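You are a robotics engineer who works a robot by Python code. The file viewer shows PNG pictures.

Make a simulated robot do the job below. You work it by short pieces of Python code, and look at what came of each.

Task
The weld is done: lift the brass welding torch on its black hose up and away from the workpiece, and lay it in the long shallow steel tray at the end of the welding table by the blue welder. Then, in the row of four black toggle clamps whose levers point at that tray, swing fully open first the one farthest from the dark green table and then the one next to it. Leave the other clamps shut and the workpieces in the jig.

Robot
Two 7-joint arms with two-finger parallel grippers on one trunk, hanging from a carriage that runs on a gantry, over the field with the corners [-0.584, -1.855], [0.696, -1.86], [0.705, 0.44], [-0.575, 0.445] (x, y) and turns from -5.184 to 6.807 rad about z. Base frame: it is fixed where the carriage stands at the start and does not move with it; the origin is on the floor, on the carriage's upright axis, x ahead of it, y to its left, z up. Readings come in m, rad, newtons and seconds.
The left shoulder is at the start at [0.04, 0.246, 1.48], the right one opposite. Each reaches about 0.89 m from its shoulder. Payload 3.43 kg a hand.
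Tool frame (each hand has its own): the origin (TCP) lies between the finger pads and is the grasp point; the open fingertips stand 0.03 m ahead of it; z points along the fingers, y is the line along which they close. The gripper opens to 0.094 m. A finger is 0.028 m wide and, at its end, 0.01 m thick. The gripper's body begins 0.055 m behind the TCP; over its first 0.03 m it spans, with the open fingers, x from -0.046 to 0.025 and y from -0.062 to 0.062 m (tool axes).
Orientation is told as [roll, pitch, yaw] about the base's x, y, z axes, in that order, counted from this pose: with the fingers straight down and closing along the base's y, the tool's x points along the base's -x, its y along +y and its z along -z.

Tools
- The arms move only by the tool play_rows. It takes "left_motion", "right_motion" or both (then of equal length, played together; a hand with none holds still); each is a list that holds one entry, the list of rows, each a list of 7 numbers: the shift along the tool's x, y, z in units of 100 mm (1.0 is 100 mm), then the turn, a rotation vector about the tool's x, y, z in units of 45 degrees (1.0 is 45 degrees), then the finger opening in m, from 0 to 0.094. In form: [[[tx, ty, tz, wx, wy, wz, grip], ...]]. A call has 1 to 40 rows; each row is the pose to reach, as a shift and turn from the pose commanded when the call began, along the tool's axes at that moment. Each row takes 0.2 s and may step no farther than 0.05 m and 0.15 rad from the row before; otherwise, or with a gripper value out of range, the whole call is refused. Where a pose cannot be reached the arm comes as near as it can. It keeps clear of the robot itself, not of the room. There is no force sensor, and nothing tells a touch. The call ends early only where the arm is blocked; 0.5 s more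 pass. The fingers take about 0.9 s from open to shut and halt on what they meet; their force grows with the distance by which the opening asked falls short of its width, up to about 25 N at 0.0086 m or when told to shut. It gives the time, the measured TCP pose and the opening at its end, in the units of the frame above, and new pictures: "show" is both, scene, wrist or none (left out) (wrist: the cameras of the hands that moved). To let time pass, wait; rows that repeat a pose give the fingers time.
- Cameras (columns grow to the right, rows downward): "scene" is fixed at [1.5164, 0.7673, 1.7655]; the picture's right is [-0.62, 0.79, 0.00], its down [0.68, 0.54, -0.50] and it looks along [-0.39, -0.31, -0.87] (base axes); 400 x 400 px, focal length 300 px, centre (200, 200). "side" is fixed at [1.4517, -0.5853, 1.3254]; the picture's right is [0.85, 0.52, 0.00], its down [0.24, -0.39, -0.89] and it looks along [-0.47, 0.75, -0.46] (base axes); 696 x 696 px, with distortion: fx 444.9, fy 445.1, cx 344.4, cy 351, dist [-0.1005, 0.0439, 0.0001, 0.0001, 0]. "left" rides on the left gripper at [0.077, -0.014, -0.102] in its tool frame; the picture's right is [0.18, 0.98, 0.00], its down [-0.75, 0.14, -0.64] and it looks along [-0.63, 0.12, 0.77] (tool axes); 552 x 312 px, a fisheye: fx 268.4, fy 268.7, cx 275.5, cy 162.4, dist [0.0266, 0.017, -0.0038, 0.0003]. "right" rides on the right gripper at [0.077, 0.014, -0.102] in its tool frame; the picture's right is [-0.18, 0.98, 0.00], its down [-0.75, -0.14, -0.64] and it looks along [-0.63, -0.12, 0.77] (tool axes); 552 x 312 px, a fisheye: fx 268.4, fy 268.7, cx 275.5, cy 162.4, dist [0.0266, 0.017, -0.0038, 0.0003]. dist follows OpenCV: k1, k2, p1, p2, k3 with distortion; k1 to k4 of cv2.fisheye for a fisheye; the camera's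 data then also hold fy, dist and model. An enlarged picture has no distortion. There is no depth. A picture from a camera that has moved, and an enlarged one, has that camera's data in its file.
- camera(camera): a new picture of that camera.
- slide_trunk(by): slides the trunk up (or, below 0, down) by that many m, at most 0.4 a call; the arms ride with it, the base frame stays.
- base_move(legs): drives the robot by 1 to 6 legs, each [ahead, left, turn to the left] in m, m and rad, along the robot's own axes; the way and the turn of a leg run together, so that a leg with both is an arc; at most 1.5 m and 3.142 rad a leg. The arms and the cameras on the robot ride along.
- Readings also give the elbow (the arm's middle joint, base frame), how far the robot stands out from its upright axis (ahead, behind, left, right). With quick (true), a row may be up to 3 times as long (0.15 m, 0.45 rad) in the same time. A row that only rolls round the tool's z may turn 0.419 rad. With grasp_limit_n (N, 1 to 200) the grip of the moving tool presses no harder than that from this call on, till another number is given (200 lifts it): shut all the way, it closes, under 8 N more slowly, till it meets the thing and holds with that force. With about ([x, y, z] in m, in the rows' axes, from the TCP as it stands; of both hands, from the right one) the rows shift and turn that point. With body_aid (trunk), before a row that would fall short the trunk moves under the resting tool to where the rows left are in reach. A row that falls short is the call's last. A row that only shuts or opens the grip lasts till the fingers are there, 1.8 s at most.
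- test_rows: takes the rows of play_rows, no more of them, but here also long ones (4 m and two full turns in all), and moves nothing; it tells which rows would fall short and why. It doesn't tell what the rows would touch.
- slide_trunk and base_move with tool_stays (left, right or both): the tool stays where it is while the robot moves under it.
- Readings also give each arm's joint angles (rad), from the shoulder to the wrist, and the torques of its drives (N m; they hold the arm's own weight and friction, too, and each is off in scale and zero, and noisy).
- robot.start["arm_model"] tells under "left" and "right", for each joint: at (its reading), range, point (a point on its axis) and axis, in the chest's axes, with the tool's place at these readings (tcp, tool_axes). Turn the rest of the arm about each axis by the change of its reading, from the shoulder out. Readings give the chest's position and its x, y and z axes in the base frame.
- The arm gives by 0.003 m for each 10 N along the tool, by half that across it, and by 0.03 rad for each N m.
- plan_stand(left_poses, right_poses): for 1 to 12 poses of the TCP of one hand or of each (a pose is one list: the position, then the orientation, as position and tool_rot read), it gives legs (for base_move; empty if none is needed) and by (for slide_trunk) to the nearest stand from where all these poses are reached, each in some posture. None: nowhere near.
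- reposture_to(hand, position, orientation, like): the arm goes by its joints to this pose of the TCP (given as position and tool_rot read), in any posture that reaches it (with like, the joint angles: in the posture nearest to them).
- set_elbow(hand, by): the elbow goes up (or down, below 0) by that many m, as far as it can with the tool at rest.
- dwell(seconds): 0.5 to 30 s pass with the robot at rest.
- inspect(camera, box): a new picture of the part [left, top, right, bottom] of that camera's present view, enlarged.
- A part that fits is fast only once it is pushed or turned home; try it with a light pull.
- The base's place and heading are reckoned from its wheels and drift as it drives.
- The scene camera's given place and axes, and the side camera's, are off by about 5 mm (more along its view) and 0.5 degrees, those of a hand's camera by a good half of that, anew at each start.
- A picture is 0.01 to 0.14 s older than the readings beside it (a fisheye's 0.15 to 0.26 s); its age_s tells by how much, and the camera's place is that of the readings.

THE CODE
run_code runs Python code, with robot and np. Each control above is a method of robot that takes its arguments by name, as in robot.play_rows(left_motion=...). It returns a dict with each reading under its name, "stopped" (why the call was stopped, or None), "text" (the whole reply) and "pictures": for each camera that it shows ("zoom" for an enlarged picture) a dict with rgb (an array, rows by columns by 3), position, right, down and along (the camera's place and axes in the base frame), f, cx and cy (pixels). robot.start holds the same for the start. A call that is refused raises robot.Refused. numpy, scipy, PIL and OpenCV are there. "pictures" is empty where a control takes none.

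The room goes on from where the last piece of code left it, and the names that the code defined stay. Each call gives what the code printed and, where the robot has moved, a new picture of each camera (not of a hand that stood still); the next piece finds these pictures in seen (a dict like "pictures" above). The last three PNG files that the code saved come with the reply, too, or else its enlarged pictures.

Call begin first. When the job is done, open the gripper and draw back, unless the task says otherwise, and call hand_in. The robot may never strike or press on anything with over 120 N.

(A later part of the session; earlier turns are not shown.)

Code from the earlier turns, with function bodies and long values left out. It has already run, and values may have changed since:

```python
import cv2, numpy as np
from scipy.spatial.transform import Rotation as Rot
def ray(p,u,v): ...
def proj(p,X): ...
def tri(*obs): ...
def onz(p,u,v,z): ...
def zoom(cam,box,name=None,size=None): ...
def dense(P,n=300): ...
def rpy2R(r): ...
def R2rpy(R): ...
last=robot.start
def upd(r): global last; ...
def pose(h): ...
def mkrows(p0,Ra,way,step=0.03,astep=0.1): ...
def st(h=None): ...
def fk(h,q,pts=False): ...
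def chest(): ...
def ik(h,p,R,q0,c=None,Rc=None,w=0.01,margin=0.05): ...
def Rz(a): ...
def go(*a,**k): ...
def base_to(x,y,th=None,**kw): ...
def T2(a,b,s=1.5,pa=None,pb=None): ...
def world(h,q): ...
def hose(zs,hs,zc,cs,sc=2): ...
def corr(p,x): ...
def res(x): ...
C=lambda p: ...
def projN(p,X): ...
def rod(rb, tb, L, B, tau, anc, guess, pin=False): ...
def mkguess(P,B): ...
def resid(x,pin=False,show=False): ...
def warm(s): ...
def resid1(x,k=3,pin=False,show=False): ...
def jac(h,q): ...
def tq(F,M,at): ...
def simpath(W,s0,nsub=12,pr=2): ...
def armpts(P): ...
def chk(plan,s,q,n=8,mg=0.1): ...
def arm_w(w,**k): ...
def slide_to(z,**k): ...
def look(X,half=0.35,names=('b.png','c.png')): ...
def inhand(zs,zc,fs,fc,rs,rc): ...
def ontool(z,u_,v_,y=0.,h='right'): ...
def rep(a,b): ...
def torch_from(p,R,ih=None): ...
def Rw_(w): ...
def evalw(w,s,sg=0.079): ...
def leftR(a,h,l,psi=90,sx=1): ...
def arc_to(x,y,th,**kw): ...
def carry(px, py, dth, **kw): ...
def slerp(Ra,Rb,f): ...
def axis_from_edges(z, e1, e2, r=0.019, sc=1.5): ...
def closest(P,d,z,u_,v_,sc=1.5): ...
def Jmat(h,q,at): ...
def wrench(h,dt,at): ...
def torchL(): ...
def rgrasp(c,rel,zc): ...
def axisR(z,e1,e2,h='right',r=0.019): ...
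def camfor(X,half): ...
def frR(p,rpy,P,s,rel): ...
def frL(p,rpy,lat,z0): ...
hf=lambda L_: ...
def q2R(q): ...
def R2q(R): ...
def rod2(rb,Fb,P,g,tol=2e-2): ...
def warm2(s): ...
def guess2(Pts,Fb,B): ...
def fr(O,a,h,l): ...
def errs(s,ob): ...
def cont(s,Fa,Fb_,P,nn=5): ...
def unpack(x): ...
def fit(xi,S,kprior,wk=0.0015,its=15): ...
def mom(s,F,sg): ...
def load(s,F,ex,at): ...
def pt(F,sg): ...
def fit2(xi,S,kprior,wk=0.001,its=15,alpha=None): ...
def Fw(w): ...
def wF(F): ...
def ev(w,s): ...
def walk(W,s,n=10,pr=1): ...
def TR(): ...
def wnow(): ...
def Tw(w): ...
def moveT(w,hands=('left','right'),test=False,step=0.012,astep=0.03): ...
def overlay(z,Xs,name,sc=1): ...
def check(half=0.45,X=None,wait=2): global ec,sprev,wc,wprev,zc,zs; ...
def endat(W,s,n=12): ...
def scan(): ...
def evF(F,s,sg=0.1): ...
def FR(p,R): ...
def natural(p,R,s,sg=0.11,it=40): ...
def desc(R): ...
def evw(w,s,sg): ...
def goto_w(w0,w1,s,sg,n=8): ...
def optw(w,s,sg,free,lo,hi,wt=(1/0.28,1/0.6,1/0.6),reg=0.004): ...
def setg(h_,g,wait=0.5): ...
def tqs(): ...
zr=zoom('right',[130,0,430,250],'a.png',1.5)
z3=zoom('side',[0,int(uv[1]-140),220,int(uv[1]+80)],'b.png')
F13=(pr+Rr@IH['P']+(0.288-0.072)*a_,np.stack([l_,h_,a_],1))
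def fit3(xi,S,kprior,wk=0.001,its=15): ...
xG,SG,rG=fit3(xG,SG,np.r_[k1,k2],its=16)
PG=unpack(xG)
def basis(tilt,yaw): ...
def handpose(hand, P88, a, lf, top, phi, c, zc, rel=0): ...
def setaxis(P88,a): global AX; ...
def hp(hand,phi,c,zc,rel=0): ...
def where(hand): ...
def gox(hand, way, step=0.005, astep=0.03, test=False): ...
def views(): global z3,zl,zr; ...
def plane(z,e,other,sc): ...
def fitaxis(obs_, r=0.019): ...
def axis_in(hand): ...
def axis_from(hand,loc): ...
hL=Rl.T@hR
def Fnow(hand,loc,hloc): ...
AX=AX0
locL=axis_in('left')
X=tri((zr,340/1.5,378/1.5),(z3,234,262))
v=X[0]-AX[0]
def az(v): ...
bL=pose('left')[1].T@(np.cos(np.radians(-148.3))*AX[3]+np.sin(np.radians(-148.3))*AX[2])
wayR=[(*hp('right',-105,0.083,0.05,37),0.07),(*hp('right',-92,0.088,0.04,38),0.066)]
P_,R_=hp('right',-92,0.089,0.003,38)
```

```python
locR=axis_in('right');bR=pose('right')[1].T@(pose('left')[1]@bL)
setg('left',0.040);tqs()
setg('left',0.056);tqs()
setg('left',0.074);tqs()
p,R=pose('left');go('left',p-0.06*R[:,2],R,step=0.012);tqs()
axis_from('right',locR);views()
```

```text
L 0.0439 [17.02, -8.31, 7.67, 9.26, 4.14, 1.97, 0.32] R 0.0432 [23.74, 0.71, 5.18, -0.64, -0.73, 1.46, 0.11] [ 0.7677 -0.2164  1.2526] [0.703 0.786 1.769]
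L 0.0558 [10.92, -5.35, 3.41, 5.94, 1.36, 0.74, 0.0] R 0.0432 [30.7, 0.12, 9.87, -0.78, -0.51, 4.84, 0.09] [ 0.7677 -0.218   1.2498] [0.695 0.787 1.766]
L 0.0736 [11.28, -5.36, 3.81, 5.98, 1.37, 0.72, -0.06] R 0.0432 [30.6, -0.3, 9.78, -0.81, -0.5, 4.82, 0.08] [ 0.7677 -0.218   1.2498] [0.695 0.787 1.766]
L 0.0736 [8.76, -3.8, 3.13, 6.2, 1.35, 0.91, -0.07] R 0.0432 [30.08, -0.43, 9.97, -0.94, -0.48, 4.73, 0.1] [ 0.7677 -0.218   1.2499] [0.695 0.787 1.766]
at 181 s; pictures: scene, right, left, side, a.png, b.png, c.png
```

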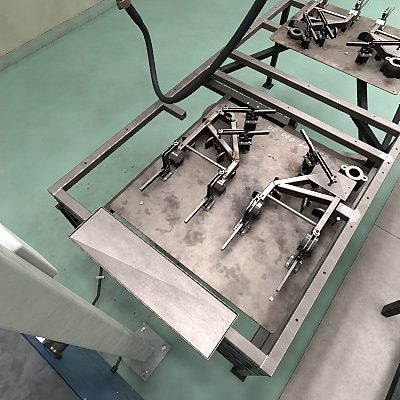

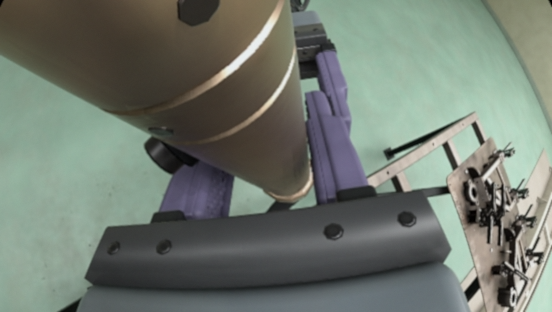

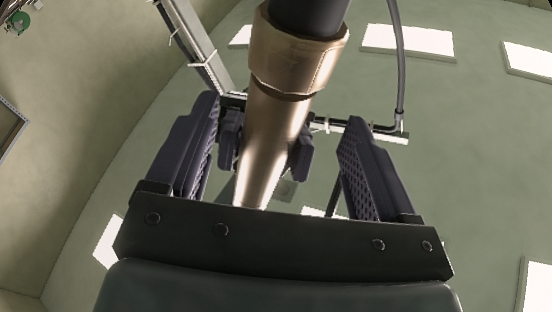

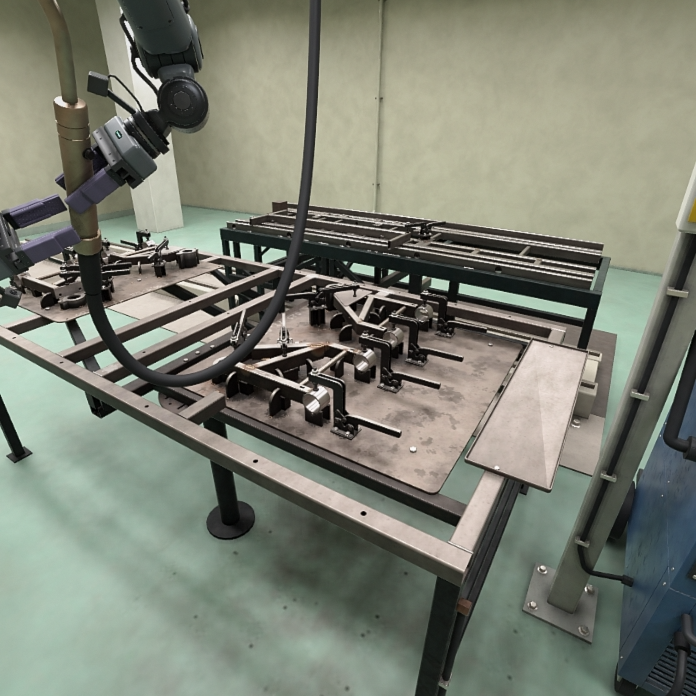

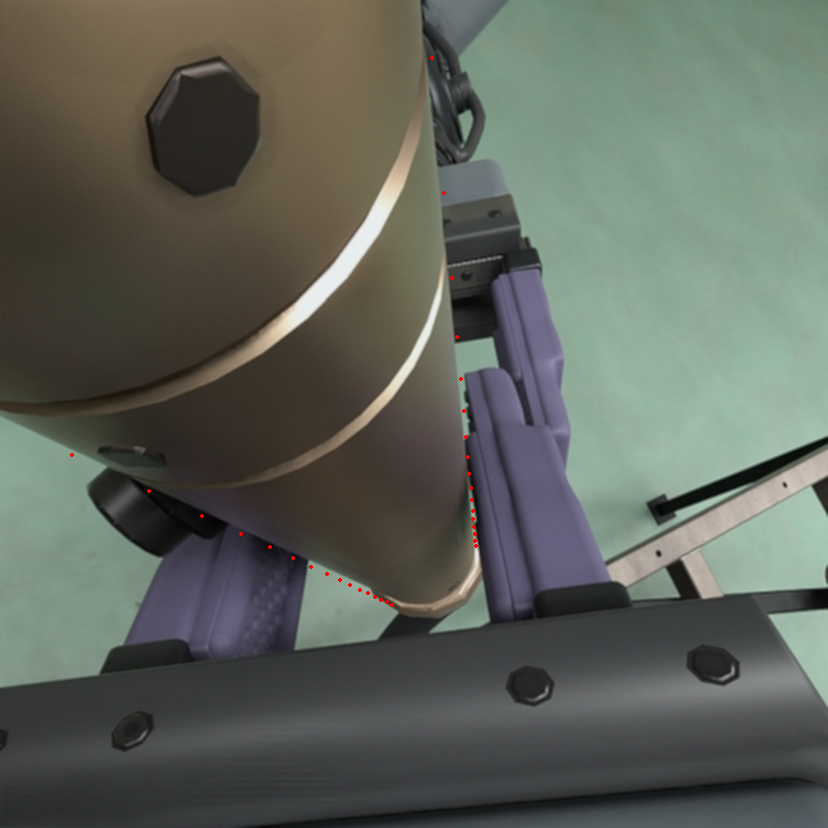

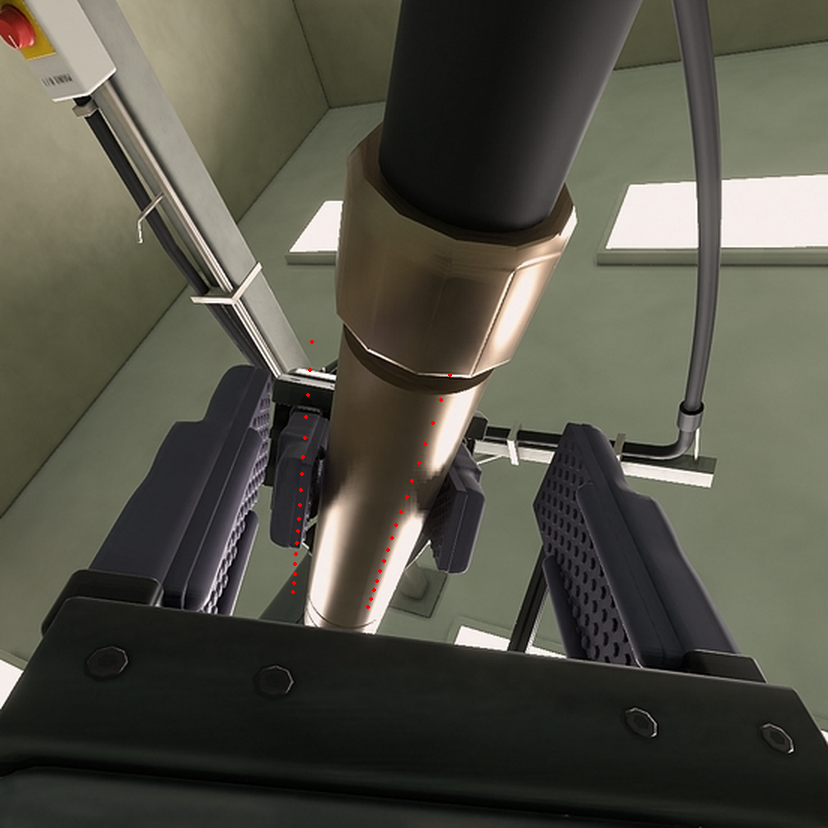

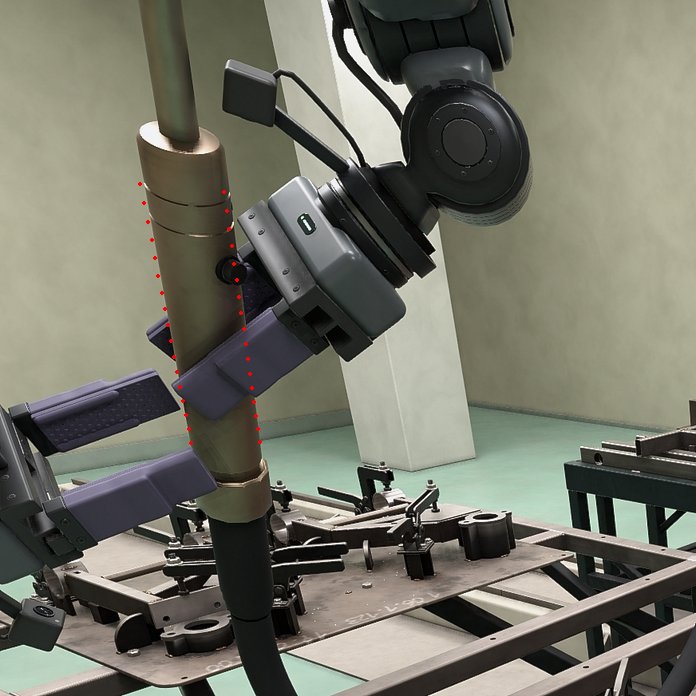

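```python
def hfromb(b,a): return Rot.from_rotvec(-a*np.radians(99)).as_matrix()@b
def FR_(p,R):
    a_=R@locR[1];b_=R@bR;b_=b_-a_*(b_@a_);b_/=np.linalg.norm(b_);h_=hfromb(b_,a_)
    return (p+R@locR[0]+0.193*a_,np.stack([np.cross(h_,a_),h_,a_],1))
Fc=FR_(*pose('right'));print(wF(Fc))
sC=cont(SG[13],F13,Fc,PG,8)
AXc=AX
def rpose(P88,tilt,yaw,phi,rel=38,c=0.088,zc=0.003): return handpose('right',np.array(P88),*basis(tilt,yaw),phi,c,zc,rel)
def simR(poses,s,q,F0,n=6,sg=0.068,c=None,Rc=None):
    p0,Ra=poses[0]
    for p1,Rb in poses[1:]:
        for f in np.linspace(0,1,n+1)[1:]:
            p,R=p0+(p1-p0)*f,slerp(Ra,Rb,f);F=FR_(p,R);e=evF(F,s,sg);s=e['s'];q,e1,e2=ik('right',p,R,q,c,Rc,margin=0.06)
        M=R.T@(F[1]@e['M']);w=wF(F);ro=np.radians(w[5]);Mt=e['M']
        print(w.round(2),'pivot %.2f'%M[1],'up %.2f lat %.2f roll %.2f'%(Mt[0]*np.cos(ro)-Mt[1]*np.sin(ro),Mt[0]*np.sin(ro)+Mt[1]*np.cos(ro),Mt[2]),'low',e['low'].round(2),'cl %.2f'%e['cl'],q.round(2),'%.3f %.3f'%(e1,e2));p0,Ra=p1,Rb
    return e
P88=np.array([0.755,-0.232,1.25])
PS=[pose('right'),rpose(P88,65,150,-55),rpose(P88,66,140,-20),rpose(P88,66,130,12)]
e=simR(PS,sC,np.array(last['right_joint angles']),Fc)
gox('right',[(*x,0.0) for x in PS[1:]],astep=0.035,test=True)
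zs,zc=camfor([0.75,0.05,1.1],0.55);X=sC.sol(np.linspace(0,1,50))[:3].T;overlay(zs,[X],'b.png');overlay(zc,[X],'c.png',2)
```

```text
[  0.7706  -0.2211   1.254   63.2336 162.0382  48.6517]
[  0.76  -0.23   1.26  65.14 149.98  12.37] pivot 0.14 up 0.06 lat 0.13 roll -0.03 low [ 0.74 -0.01  0.84] cl 0.15 [ 1.59  0.2  -2.19  1.17 -1.2   0.95  2.29] 0.000 0.000
[  0.76  -0.23   1.26  66.11 139.79 -22.81] pivot 0.32 up 0.25 lat 0.26 roll 0.08 low [0.71 0.04 0.84] cl 0.14 [ 1.7   0.01 -2.32  1.25 -1.23  0.78  2.16] 0.000 0.000
[  0.76  -0.23   1.26  66.05 129.68 -54.91] pivot 0.39 up 0.46 lat 0.27 roll 0.14 low [0.67 0.06 0.85] cl 0.11 [ 1.77 -0.15 -2.4   1.35 -1.25  0.59  2.1 ] 0.000 0.000
39 every row is in reach
at 181 s; pictures: scene, side, b.png, c.png
```

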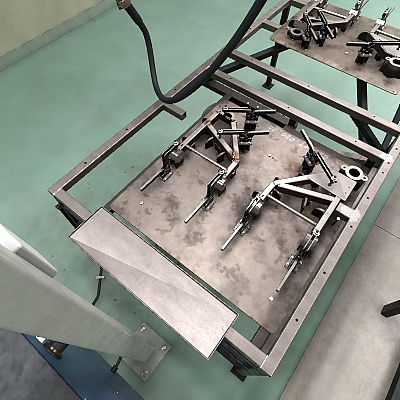

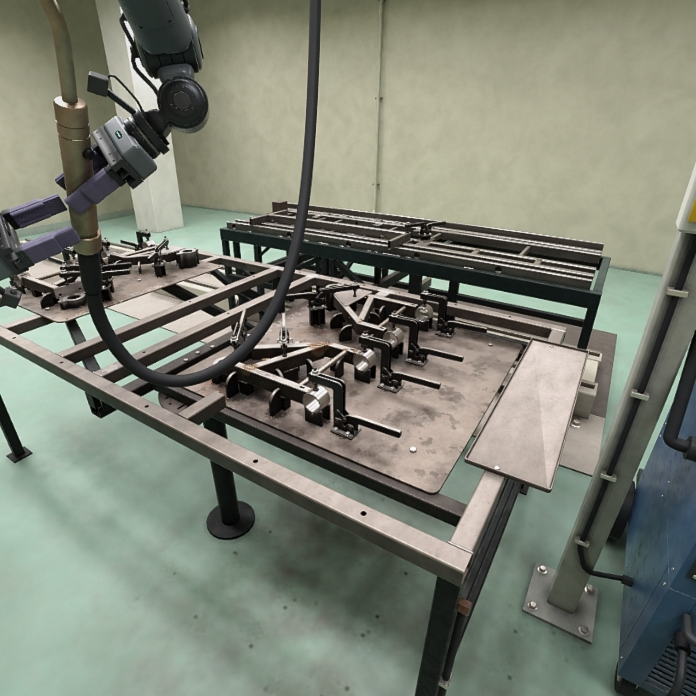

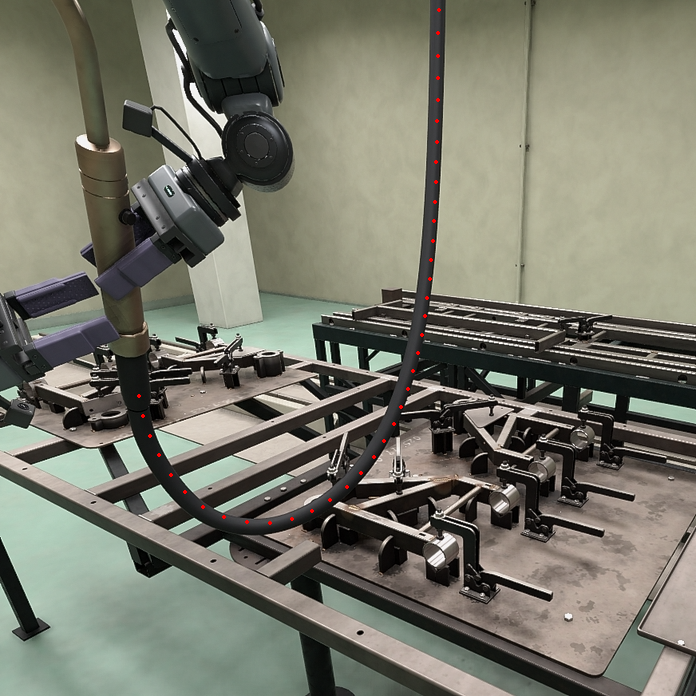

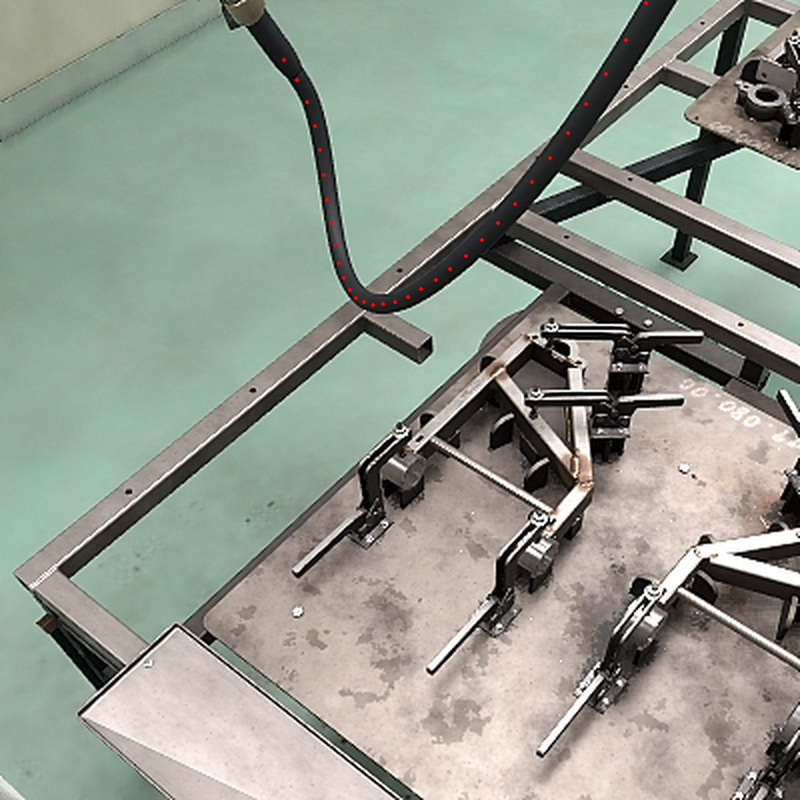

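```python
import time
st()
print(len(PS), PS[0][0], PS[-1][0])
print(locR, bR)
print(AX)
```

```text
left pos [ 0.7173 -0.2583  1.1933] rpy [ 2.136 -1.022 -0.99 ] open 0.0736 
  q [0.382, 0.222, -1.71, 1.23, 1.227, 0.19, 0.23] tq [8.76, -3.8, 3.13, 6.2, 1.35, 0.91, -0.07] elb [0.3855, -0.5322, 1.305]
right pos [ 0.7677 -0.218   1.2499] rpy [0.695 0.787 1.766] open 0.0432 
  q [1.442, 0.342, -2.056, 1.045, -1.187, 1.14, 2.409] tq [30.08, -0.43, 9.97, -0.94, -0.48, 4.73, 0.1] elb [0.9979, -0.2969, 1.563]
  t 181.2 base [0.6832, -0.6792, 1.622] chest [0.6841, -0.6807, 1.623] stopped None
4 [ 0.7677 -0.218   1.2499] [ 0.7537 -0.2313  1.2526]
(array([-0.0001, -0.0015,  0.0027]), array([-0.7872, -0.0021,  0.6167])) [-0.3439 -0.8328 -0.4337]
(array([ 0.7676, -0.2202,  1.2477]), array([-0.4284,  0.1389, -0.8929]), array([-0.3084, -0.9513,  0.    ]), array([-0.8493,  0.2753,  0.4504]))
at 181 s; pictures: none, as the robot has not moved
```

```python
for x in PS: print(x[0], R2rpy(x[1]))
```

```text
[ 0.7677 -0.218   1.2499] [0.695 0.787 1.766]
[ 0.7556 -0.2301  1.2522] [0.433  0.6004 1.9604]
[ 0.7545 -0.2306  1.2526] [0.1597 0.5059 2.2004]
[ 0.7537 -0.2313  1.2526] [-0.0962  0.4949  2.4149]
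at 181 s; pictures: none, as the robot has not moved
```

```python
from PIL import Image
ims=[]
for c in ['scene','side','left','right']:
    r=robot.camera(camera=c); ims.append(r['pictures'][c]['rgb'])
W=Image.new('RGB',(696+552,696+10+0),(0,0,0))
W.paste(Image.fromarray(ims[1]),(0,0)); W.paste(Image.fromarray(ims[2]),(696,0)); W.paste(Image.fromarray(ims[3]),(696,320))
W.save('a.png'); Image.fromarray(ims[0]).resize((800,800),Image.LANCZOS).save('b.png')
```

```text
at 181 s; pictures: a.png, b.png
```

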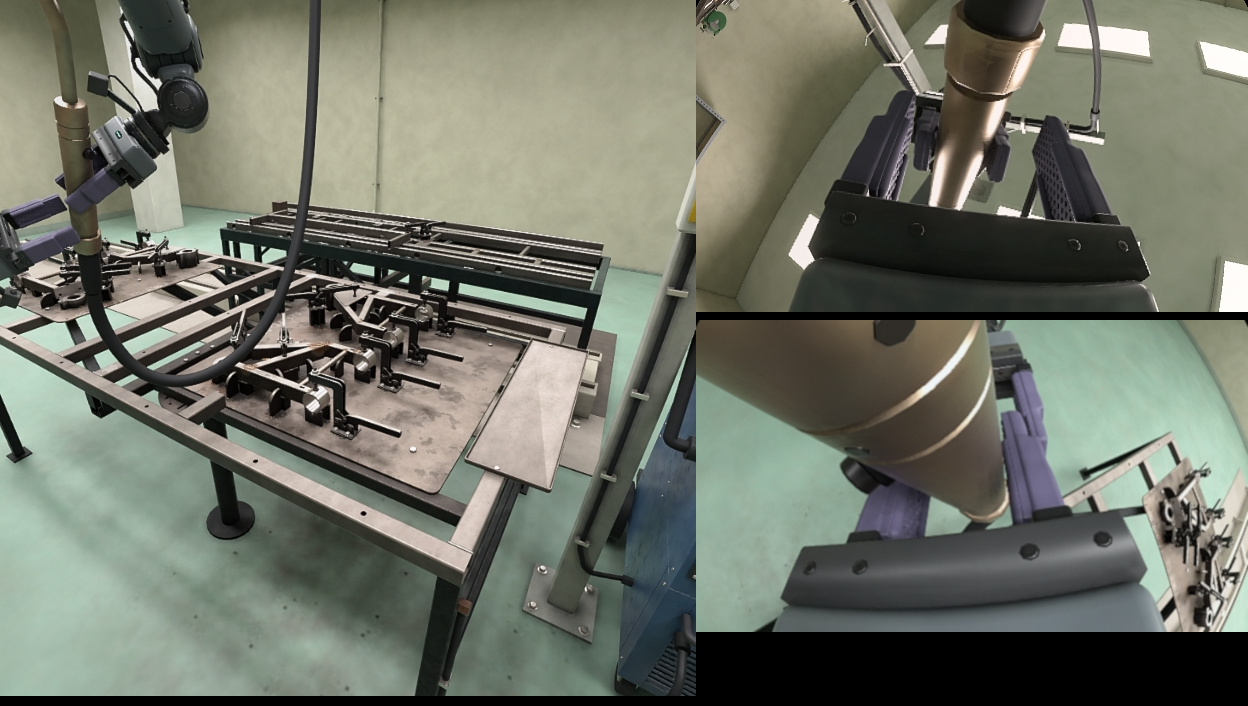

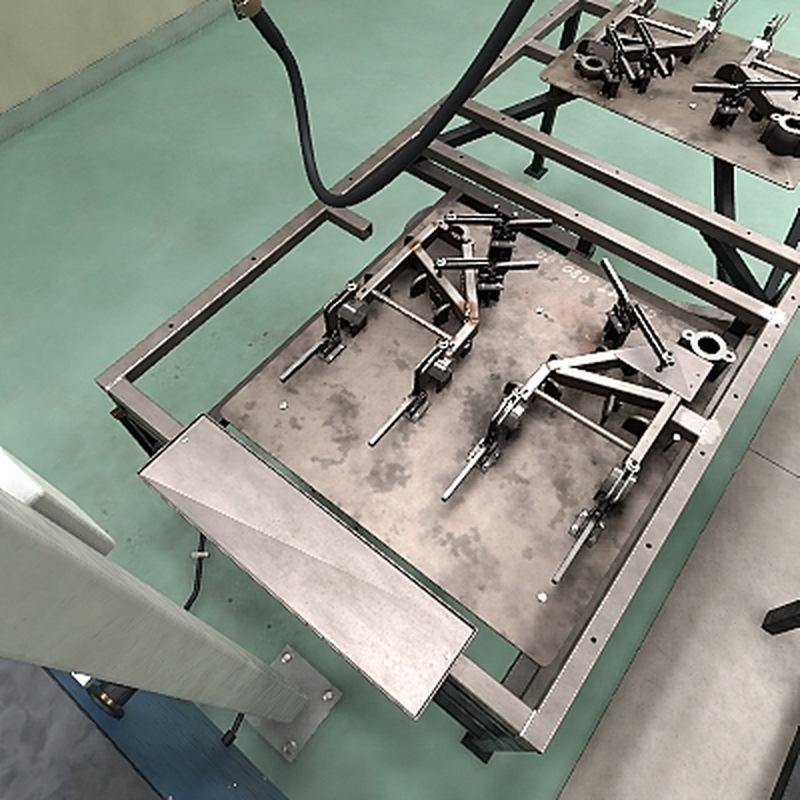

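```python
p,R=pose('left'); where('left')
go('left',p-0.04*R[:,2],R,0.074)
st()
gox('right',[(*x,0.0) for x in PS[1:]],astep=0.035,test=True)
p,R=pose('right')
e=simR(PS,sC,np.array(last['right joints']) if 'right joints' in last else np.array([1.442, 0.342, -2.056, 1.045, -1.187, 1.14, 2.409]),Fc)
print(last.keys())
```

```text
left phi 88.3 rel -19.1 c 0.1347 y -0.0061 zc 0.0550 skew 0.6
left pos [ 0.7006 -0.2904  1.1821] rpy [ 2.137 -1.022 -0.993] open 0.0736 
  q [0.298, 0.272, -1.679, 1.279, 1.236, 0.269, 0.194] tq [8.41, -3.73, 2.99, 6.16, 1.32, 0.86, 0.0] elb [0.3709, -0.5609, 1.3006]
right pos [ 0.7679 -0.2179  1.2498] rpy [0.695 0.787 1.766] open 0.0432 
  q [1.442, 0.342, -2.056, 1.044, -1.187, 1.14, 2.409] tq [30.7, -0.55, 9.49, -0.98, -0.5, 4.96, 0.07] elb [0.9979, -0.2969, 1.563]
  t 182.0 base [0.6832, -0.6792, 1.622] chest [0.6843, -0.6806, 1.6233] stopped None
39 every row is in reach
[  0.76  -0.23   1.26  65.14 149.98  12.37] pivot 0.14 up 0.06 lat 0.13 roll -0.03 low [ 0.74 -0.01  0.84] cl 0.15 [ 1.59  0.2  -2.19  1.17 -1.2   0.95  2.29] 0.000 0.000
[  0.76  -0.23   1.26  66.11 139.79 -22.81] pivot 0.32 up 0.25 lat 0.26 roll 0.08 low [0.71 0.04 0.84] cl 0.14 [ 1.7   0.01 -2.32  1.25 -1.23  0.78  2.16] 0.000 0.000
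[  0.76  -0.23   1.26  66.05 129.68 -54.91] pivot 0.39 up 0.46 lat 0.27 roll 0.14 low [0.67 0.06 0.85] cl 0.11 [ 1.77 -0.15 -2.4   1.35 -1.25  0.59  2.1 ] 0.000 0.000
dict_keys(['stopped', 'text', 't', 'left_position', 'left_tool_rot', 'left_opening', 'left_joint angles', 'left_joint torques', 'left_elbow', 'right_position', 'right_tool_rot', 'right_opening', 'right_joint angles', 'right_joint torques', 'right_elbow', 'trunk travel left (down, up)', 'robot x, y, heading', 'stands out', 'chest position', 'chest axes', 'pictures', 'arm_model', "right joints allow a turn about the tool's z of", 'left hand out of reach, approached as far as the arm can', "left joints allow a turn about the tool's z of", 'stopped in row 4 (left hand)'])
at 182 s; pictures: scene, left, side
```

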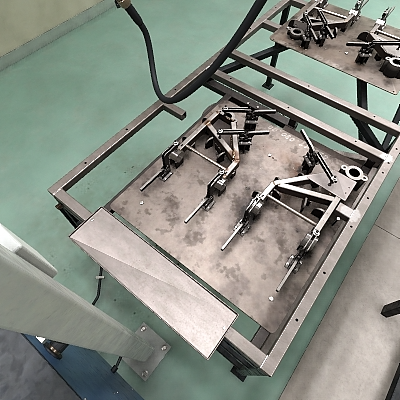

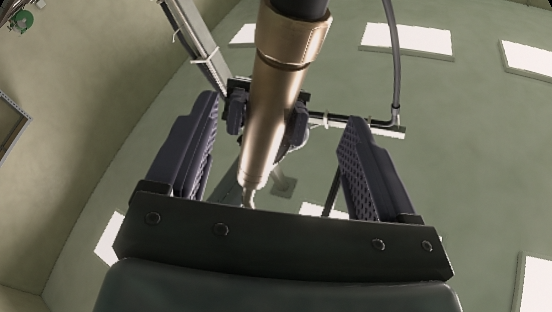

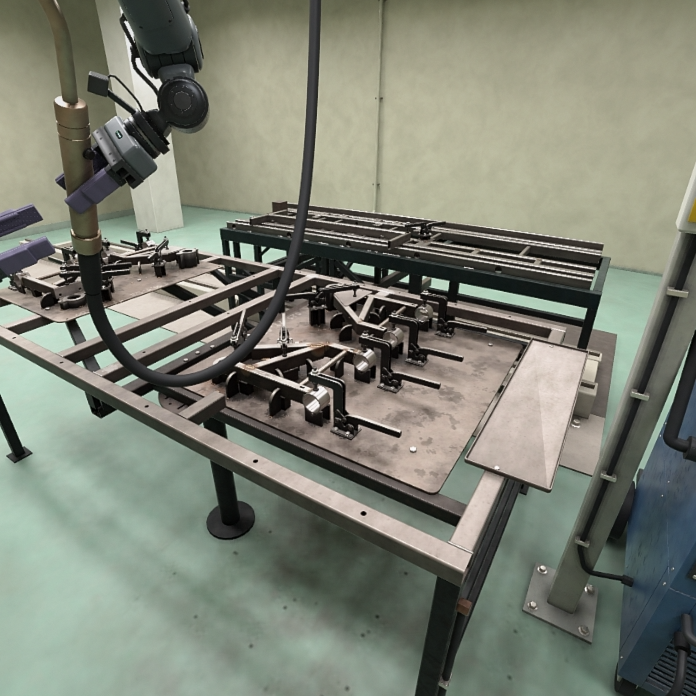

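```python
for x in PS[1:]:
    gox('right',[(*x,0.0)],astep=0.035)
    print(last['right_opening'],last['right_position'],last['right_joint torques'],last['stopped'])
    if last['right_opening']<0.041: break
st()
axis_from('right',locR); where('right'); where('left')
views()
```

```text
0.0432 [0.7551, -0.2307, 1.2526] [30.35, -0.3, 9.1, -2.58, -0.66, 3.8, -0.02] None
0.0428 [0.7545, -0.2296, 1.2517] [30.54, 0.74, 7.28, -4.75, -1.06, 2.23, -0.02] None
0.0428 [0.7557, -0.2315, 1.2521] [30.09, 0.85, 5.32, -5.29, -1.73, 0.49, 0.07] None
left pos [ 0.7007 -0.2913  1.1826] rpy [ 2.138 -1.021 -0.993] open 0.0736 
  q [0.284, 0.278, -1.653, 1.292, 1.215, 0.284, 0.178] tq [7.69, -3.4, 2.43, 7.02, 1.21, 0.8, -0.01] elb [0.3686, -0.5662, 1.3013]
right pos [ 0.7557 -0.2315  1.2521] rpy [-0.086  0.502  2.414] open 0.0428 
  q [1.778, -0.154, -2.414, 1.358, -1.243, 0.611, 2.098] tq [30.09, 0.85, 5.32, -5.29, -1.73, 0.49, 0.07] elb [0.8351, -0.3001, 1.667]
  t 191.2 base [0.6832, -0.6792, 1.622] chest [0.6842, -0.6807, 1.6226] stopped None
right phi 11.1 rel 38.1 c 0.0879 y -0.0015 zc 0.0026 skew -0.1
left phi 115.7 rel -6.8 c 0.1357 y -0.0042 zc 0.0902 skew -5.3
at 191 s; pictures: scene, right, side, a.png, b.png, c.png
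```

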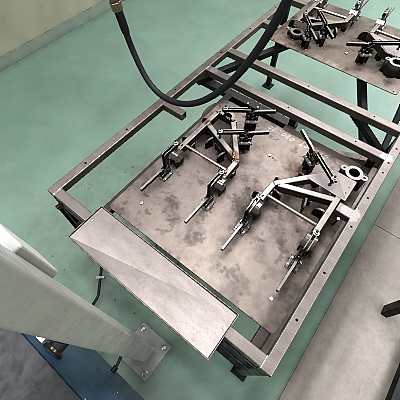

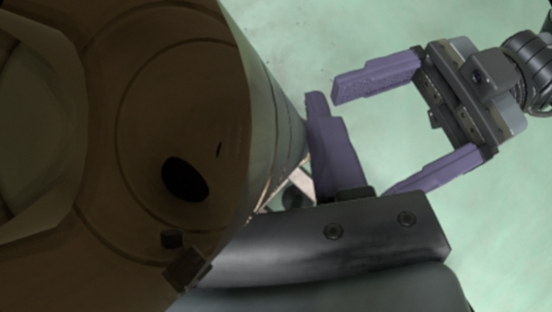

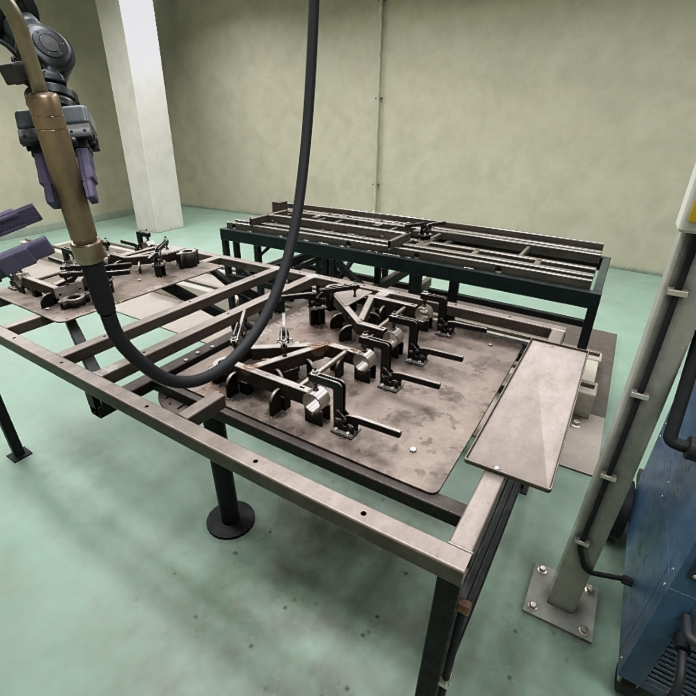

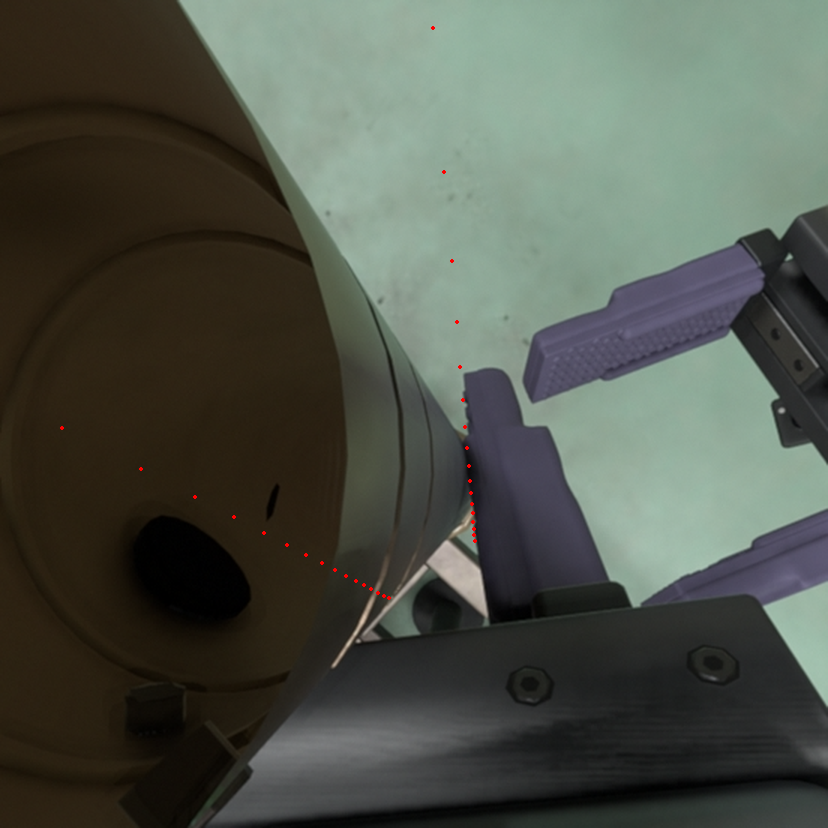

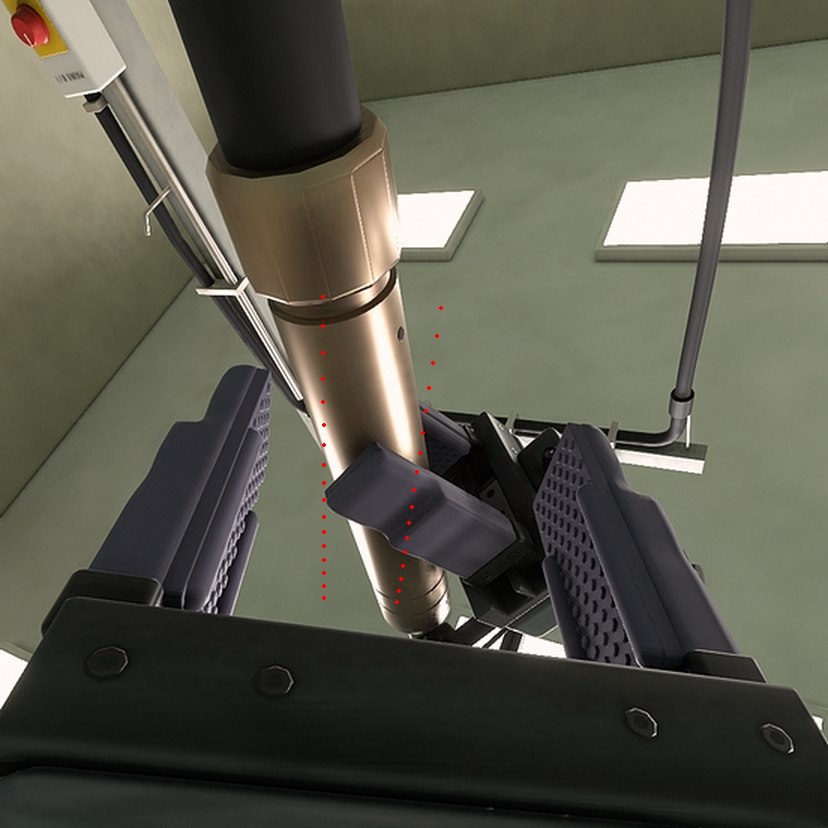

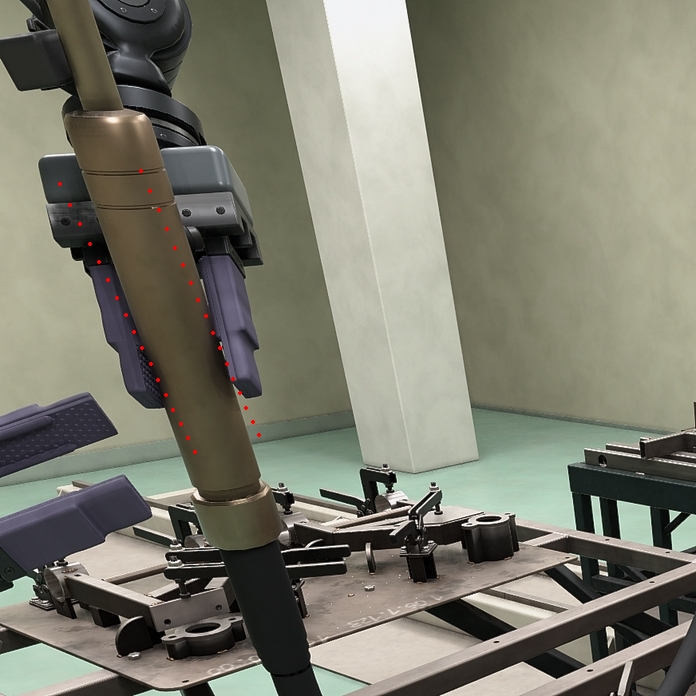

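```python
zs=zoom('side',[0,80,150,230],'a.png')
zl2=zoom('left',[190,60,340,210],'b.png',1.5)
print(zs['rgb'].shape,zl2['rgb'].shape)
```

```text
(696, 696, 3) (552, 552, 3)
at 191 s; pictures: a.png, b.png
```

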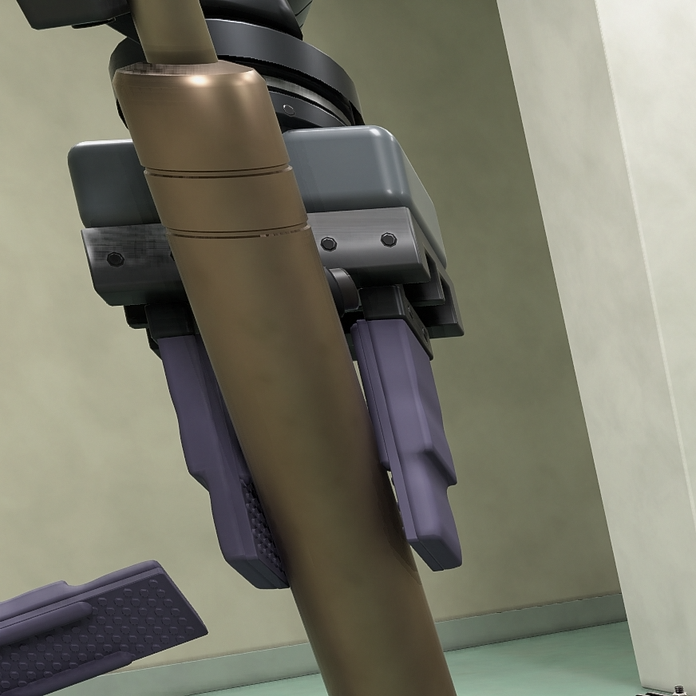

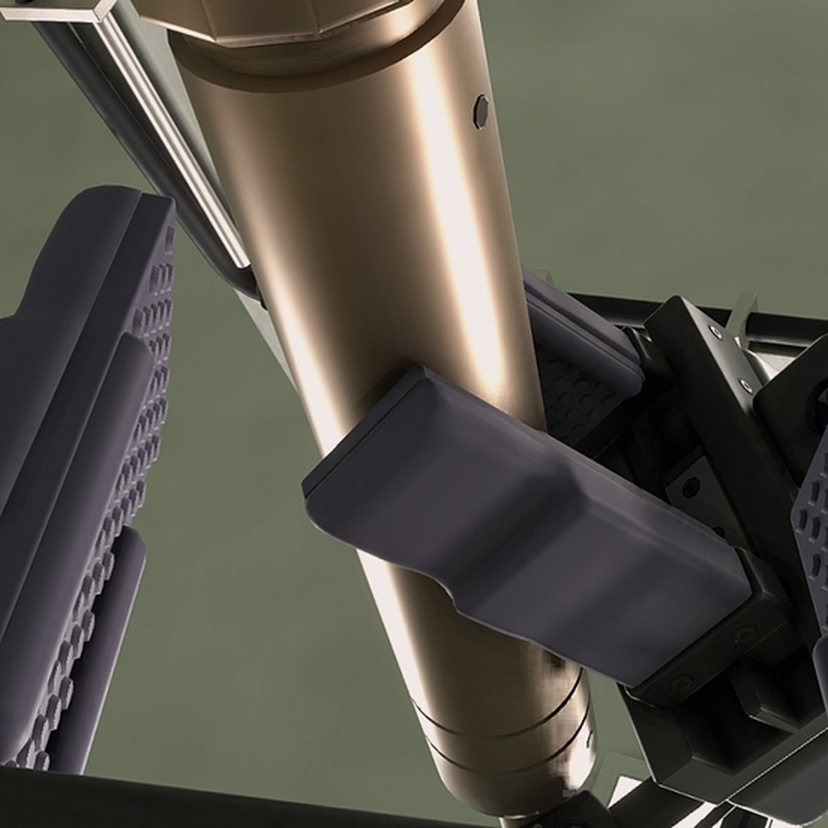

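```python
fitaxis([(zl2,[(181,88),(409,698)],[(486,80),(580,655)],1.5,1.0),(zs,[(166,238),(328,690)],[(311,232),(453,690)],1,0.6)])
print(AX); print(axis_in('right'))
# button angle from side zoom
for uv in [(347,285),(356,295)]:
    o,d=ray(zs,*uv)
    P88,a,lf,top=AX
    for r_ in (0.022,0.025,0.027):
        w=o-P88;w=w-a*(w@a);dd=d-a*(d@a);A=dd@dd;B=2*w@dd;Cc=w@w-r_**2;D=B*B-4*A*Cc
        if D<0: print('miss',r_);continue
        for t in((-B-np.sqrt(D))/2/A,(-B+np.sqrt(D))/2/A):
            X=o+t*d-P88;print(uv,r_,'c %.4f phi %.1f'%(0.088+X@a,np.degrees(np.arctan2(X@lf,X@top))))
views()
```

```text
shift [ 0.0004  0.0008  0.0086 -0.2763] res [ 0.0007  0.0009  0.0007  0.0009  0.0001 -0.0002  0.0004  0.0002]
tilt 82.0 yaw 133.8
left phi 109.9 rel -13.7 c 0.1394 y -0.0156 zc 0.0836 skew -18.9
right phi 11.9 rel 53.0 c 0.0870 y -0.0013 zc 0.0012 skew 3.3
(array([ 0.7569, -0.2307,  1.2502]), array([-0.0968,  0.1011, -0.9902]), array([-0.7222, -0.6917,  0.    ]), array([-0.6849,  0.7151,  0.1399]))
(array([-0.0006, -0.0013,  0.002 ]), array([-0.5987,  0.0577,  0.7989]))
miss 0.022
miss 0.025
(347, 285) 0.027 c 0.0256 phi -93.7
(347, 285) 0.027 c 0.0286 phi -50.8
miss 0.022
miss 0.025
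(356, 295) 0.027 c 0.0296 phi -79.4
(356, 295) 0.027 c 0.0307 phi -65.3
at 191 s; pictures: a.png, b.png, c.png
```

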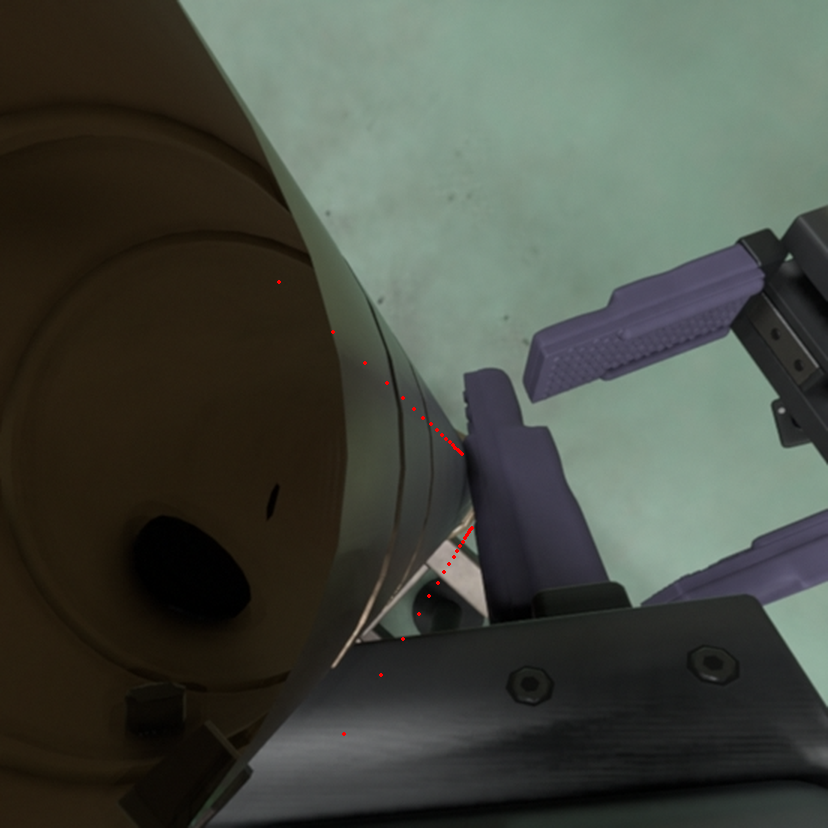

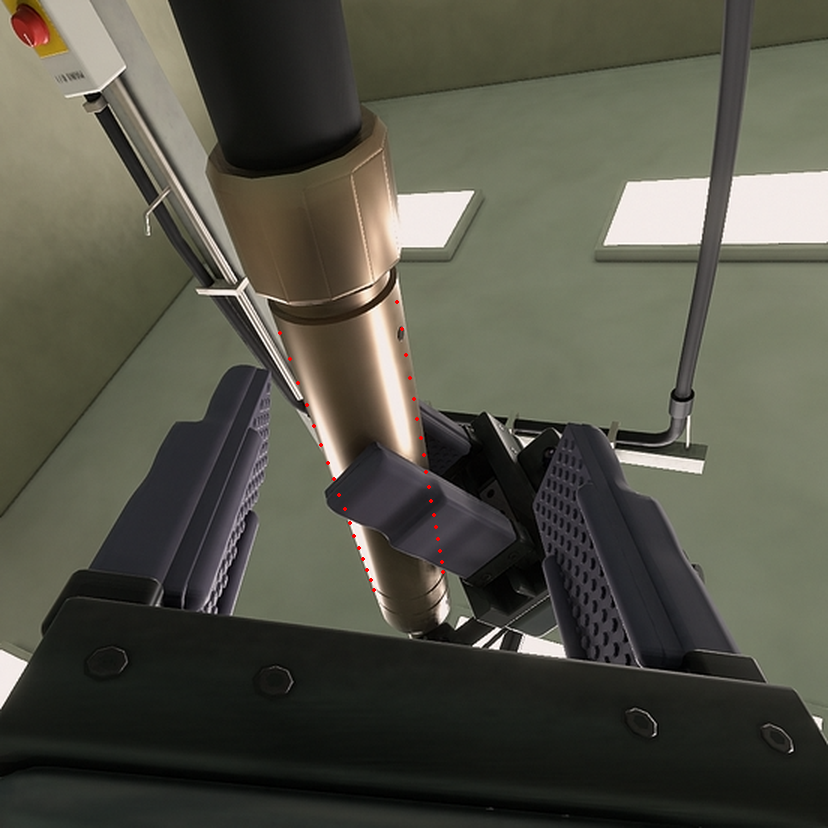

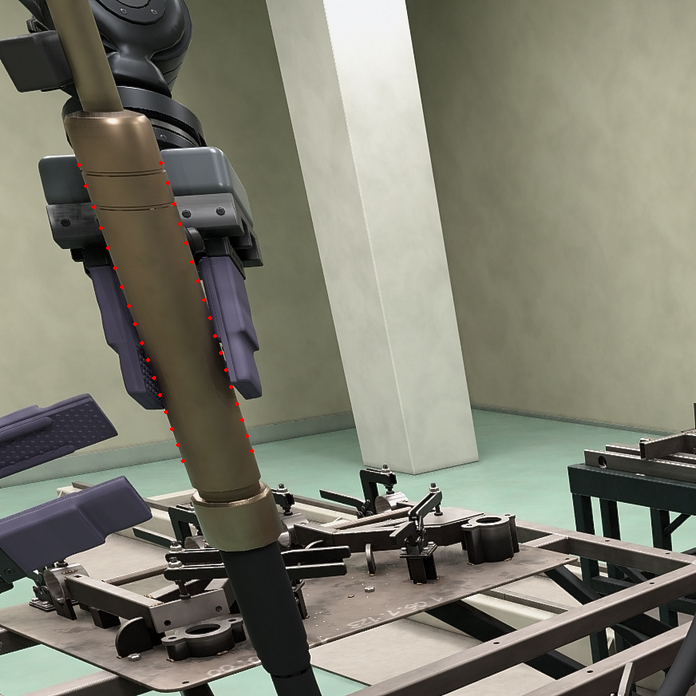

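```python
p,R=pose('right')
Fold=FR_(p,R); sS=e['s']
locR=axis_in('right')
phiR=where('right'); phB=phiR-57
P88,a,lf,top=AX
bW=np.cos(np.radians(phB))*top+np.sin(np.radians(phB))*lf; bR=R.T@bW
Fc=FR_(p,R); sC=cont(sS,Fold,Fc,PG,8)
print(wF(Fc))
eC=evF(Fc,sC,0.127); sC=eC['s']
zS,zT=camfor(np.array([0.72,0.0,1.05]),0.45)
# nozzle tip
l_,h_,a_=Fc[1].T
noz=Fc[0]+(-0.246-0.288)*a_+0.077*l_
overlay(zS,[eC['X'],[noz]],'a.png',1); overlay(zT,[eC['X'],[noz]],'b.png',2)
M=Fc[1]@eC['M']; print('M world',M,'Fh',eC['Fh'])
for ph in range(60,160,10):
    pl,Rl=hp('left',ph,0.134,-0.007); print(ph,(Rl.T@M).round(2), ik('left',pl,Rl,np.array(last['left_joint angles'])))
```

```text
right phi 11.9 rel 53.0 c 0.0870 y -0.0013 zc 0.0012 skew 3.3
[  0.7576  -0.2314   1.2571  81.9562 133.7632 -53.8622]
M world [-0.1338  0.1464 -0.0497] Fh [-0.0761  0.4263 -0.9808]
60 [ 0.08  0.17 -0.09] (array([ 0.8583,  0.425 , -1.7957,  1.3886,  0.3147,  0.4099,  0.8234]), np.float64(1.0458334927635272e-05), np.float64(0.00015574113852466617))
70 [ 0.08  0.18 -0.06] (array([ 0.7577,  0.4386, -1.7285,  1.4509,  0.3957,  0.2571,  0.7471]), np.float64(1.0509344892022885e-05), np.float64(0.00015144338789612269))
80 [ 0.08  0.19 -0.03] (array([ 0.6545,  0.4237, -1.6702,  1.4856,  0.5041,  0.1285,  0.661 ]), np.float64(1.0043228515375298e-05), np.float64(0.0001423188334142051))
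90 [0.08 0.19 0.  ] (array([ 0.5534,  0.3803, -1.6188,  1.4905,  0.6346,  0.0301,  0.5659]), np.float64(8.919211593400184e-06), np.float64(0.00012588779712427873))
100 [0.08 0.19 0.04] (array([ 0.4579,  0.3097, -1.5709,  1.4638,  0.7793, -0.0334,  0.4676]), np.float64(7.1791165356261225e-06), np.float64(0.00010186691544026228))
110 [0.08 0.18 0.07] (array([ 0.3712,  0.2142, -1.522 ,  1.4035,  0.9284, -0.0597,  0.3765]), np.float64(5.043545240590867e-06), np.float64(7.221093171452515e-05))
120 [0.08 0.16 0.1 ] (array([ 0.2956,  0.0964, -1.4669,  1.3073,  1.0723, -0.0499,  0.305 ]), np.float64(3.698554667699704e-06), np.float64(4.1348125207486826e-05))
130 [0.08 0.14 0.13] (array([ 0.2337, -0.0428, -1.3997,  1.1706,  1.2052, -0.0074,  0.2658]), np.float64(7.312017766570327e-06), np.float64(4.3027319936995455e-05))
140 [0.08 0.12 0.15] (array([ 0.1898, -0.2079, -1.3085,  0.9803,  1.3261,  0.0671,  0.2729]), np.float64(1.860552941278921e-05), np.float64(0.00012411363474173427))
150 [0.08 0.09 0.17] (array([ 0.1697, -0.3514, -1.2003,  0.8118,  1.4161,  0.1396,  0.3015]), np.float64(0.0041575431074837585), np.float64(0.03079876457404002))
at 191 s; pictures: a.png, b.png
```

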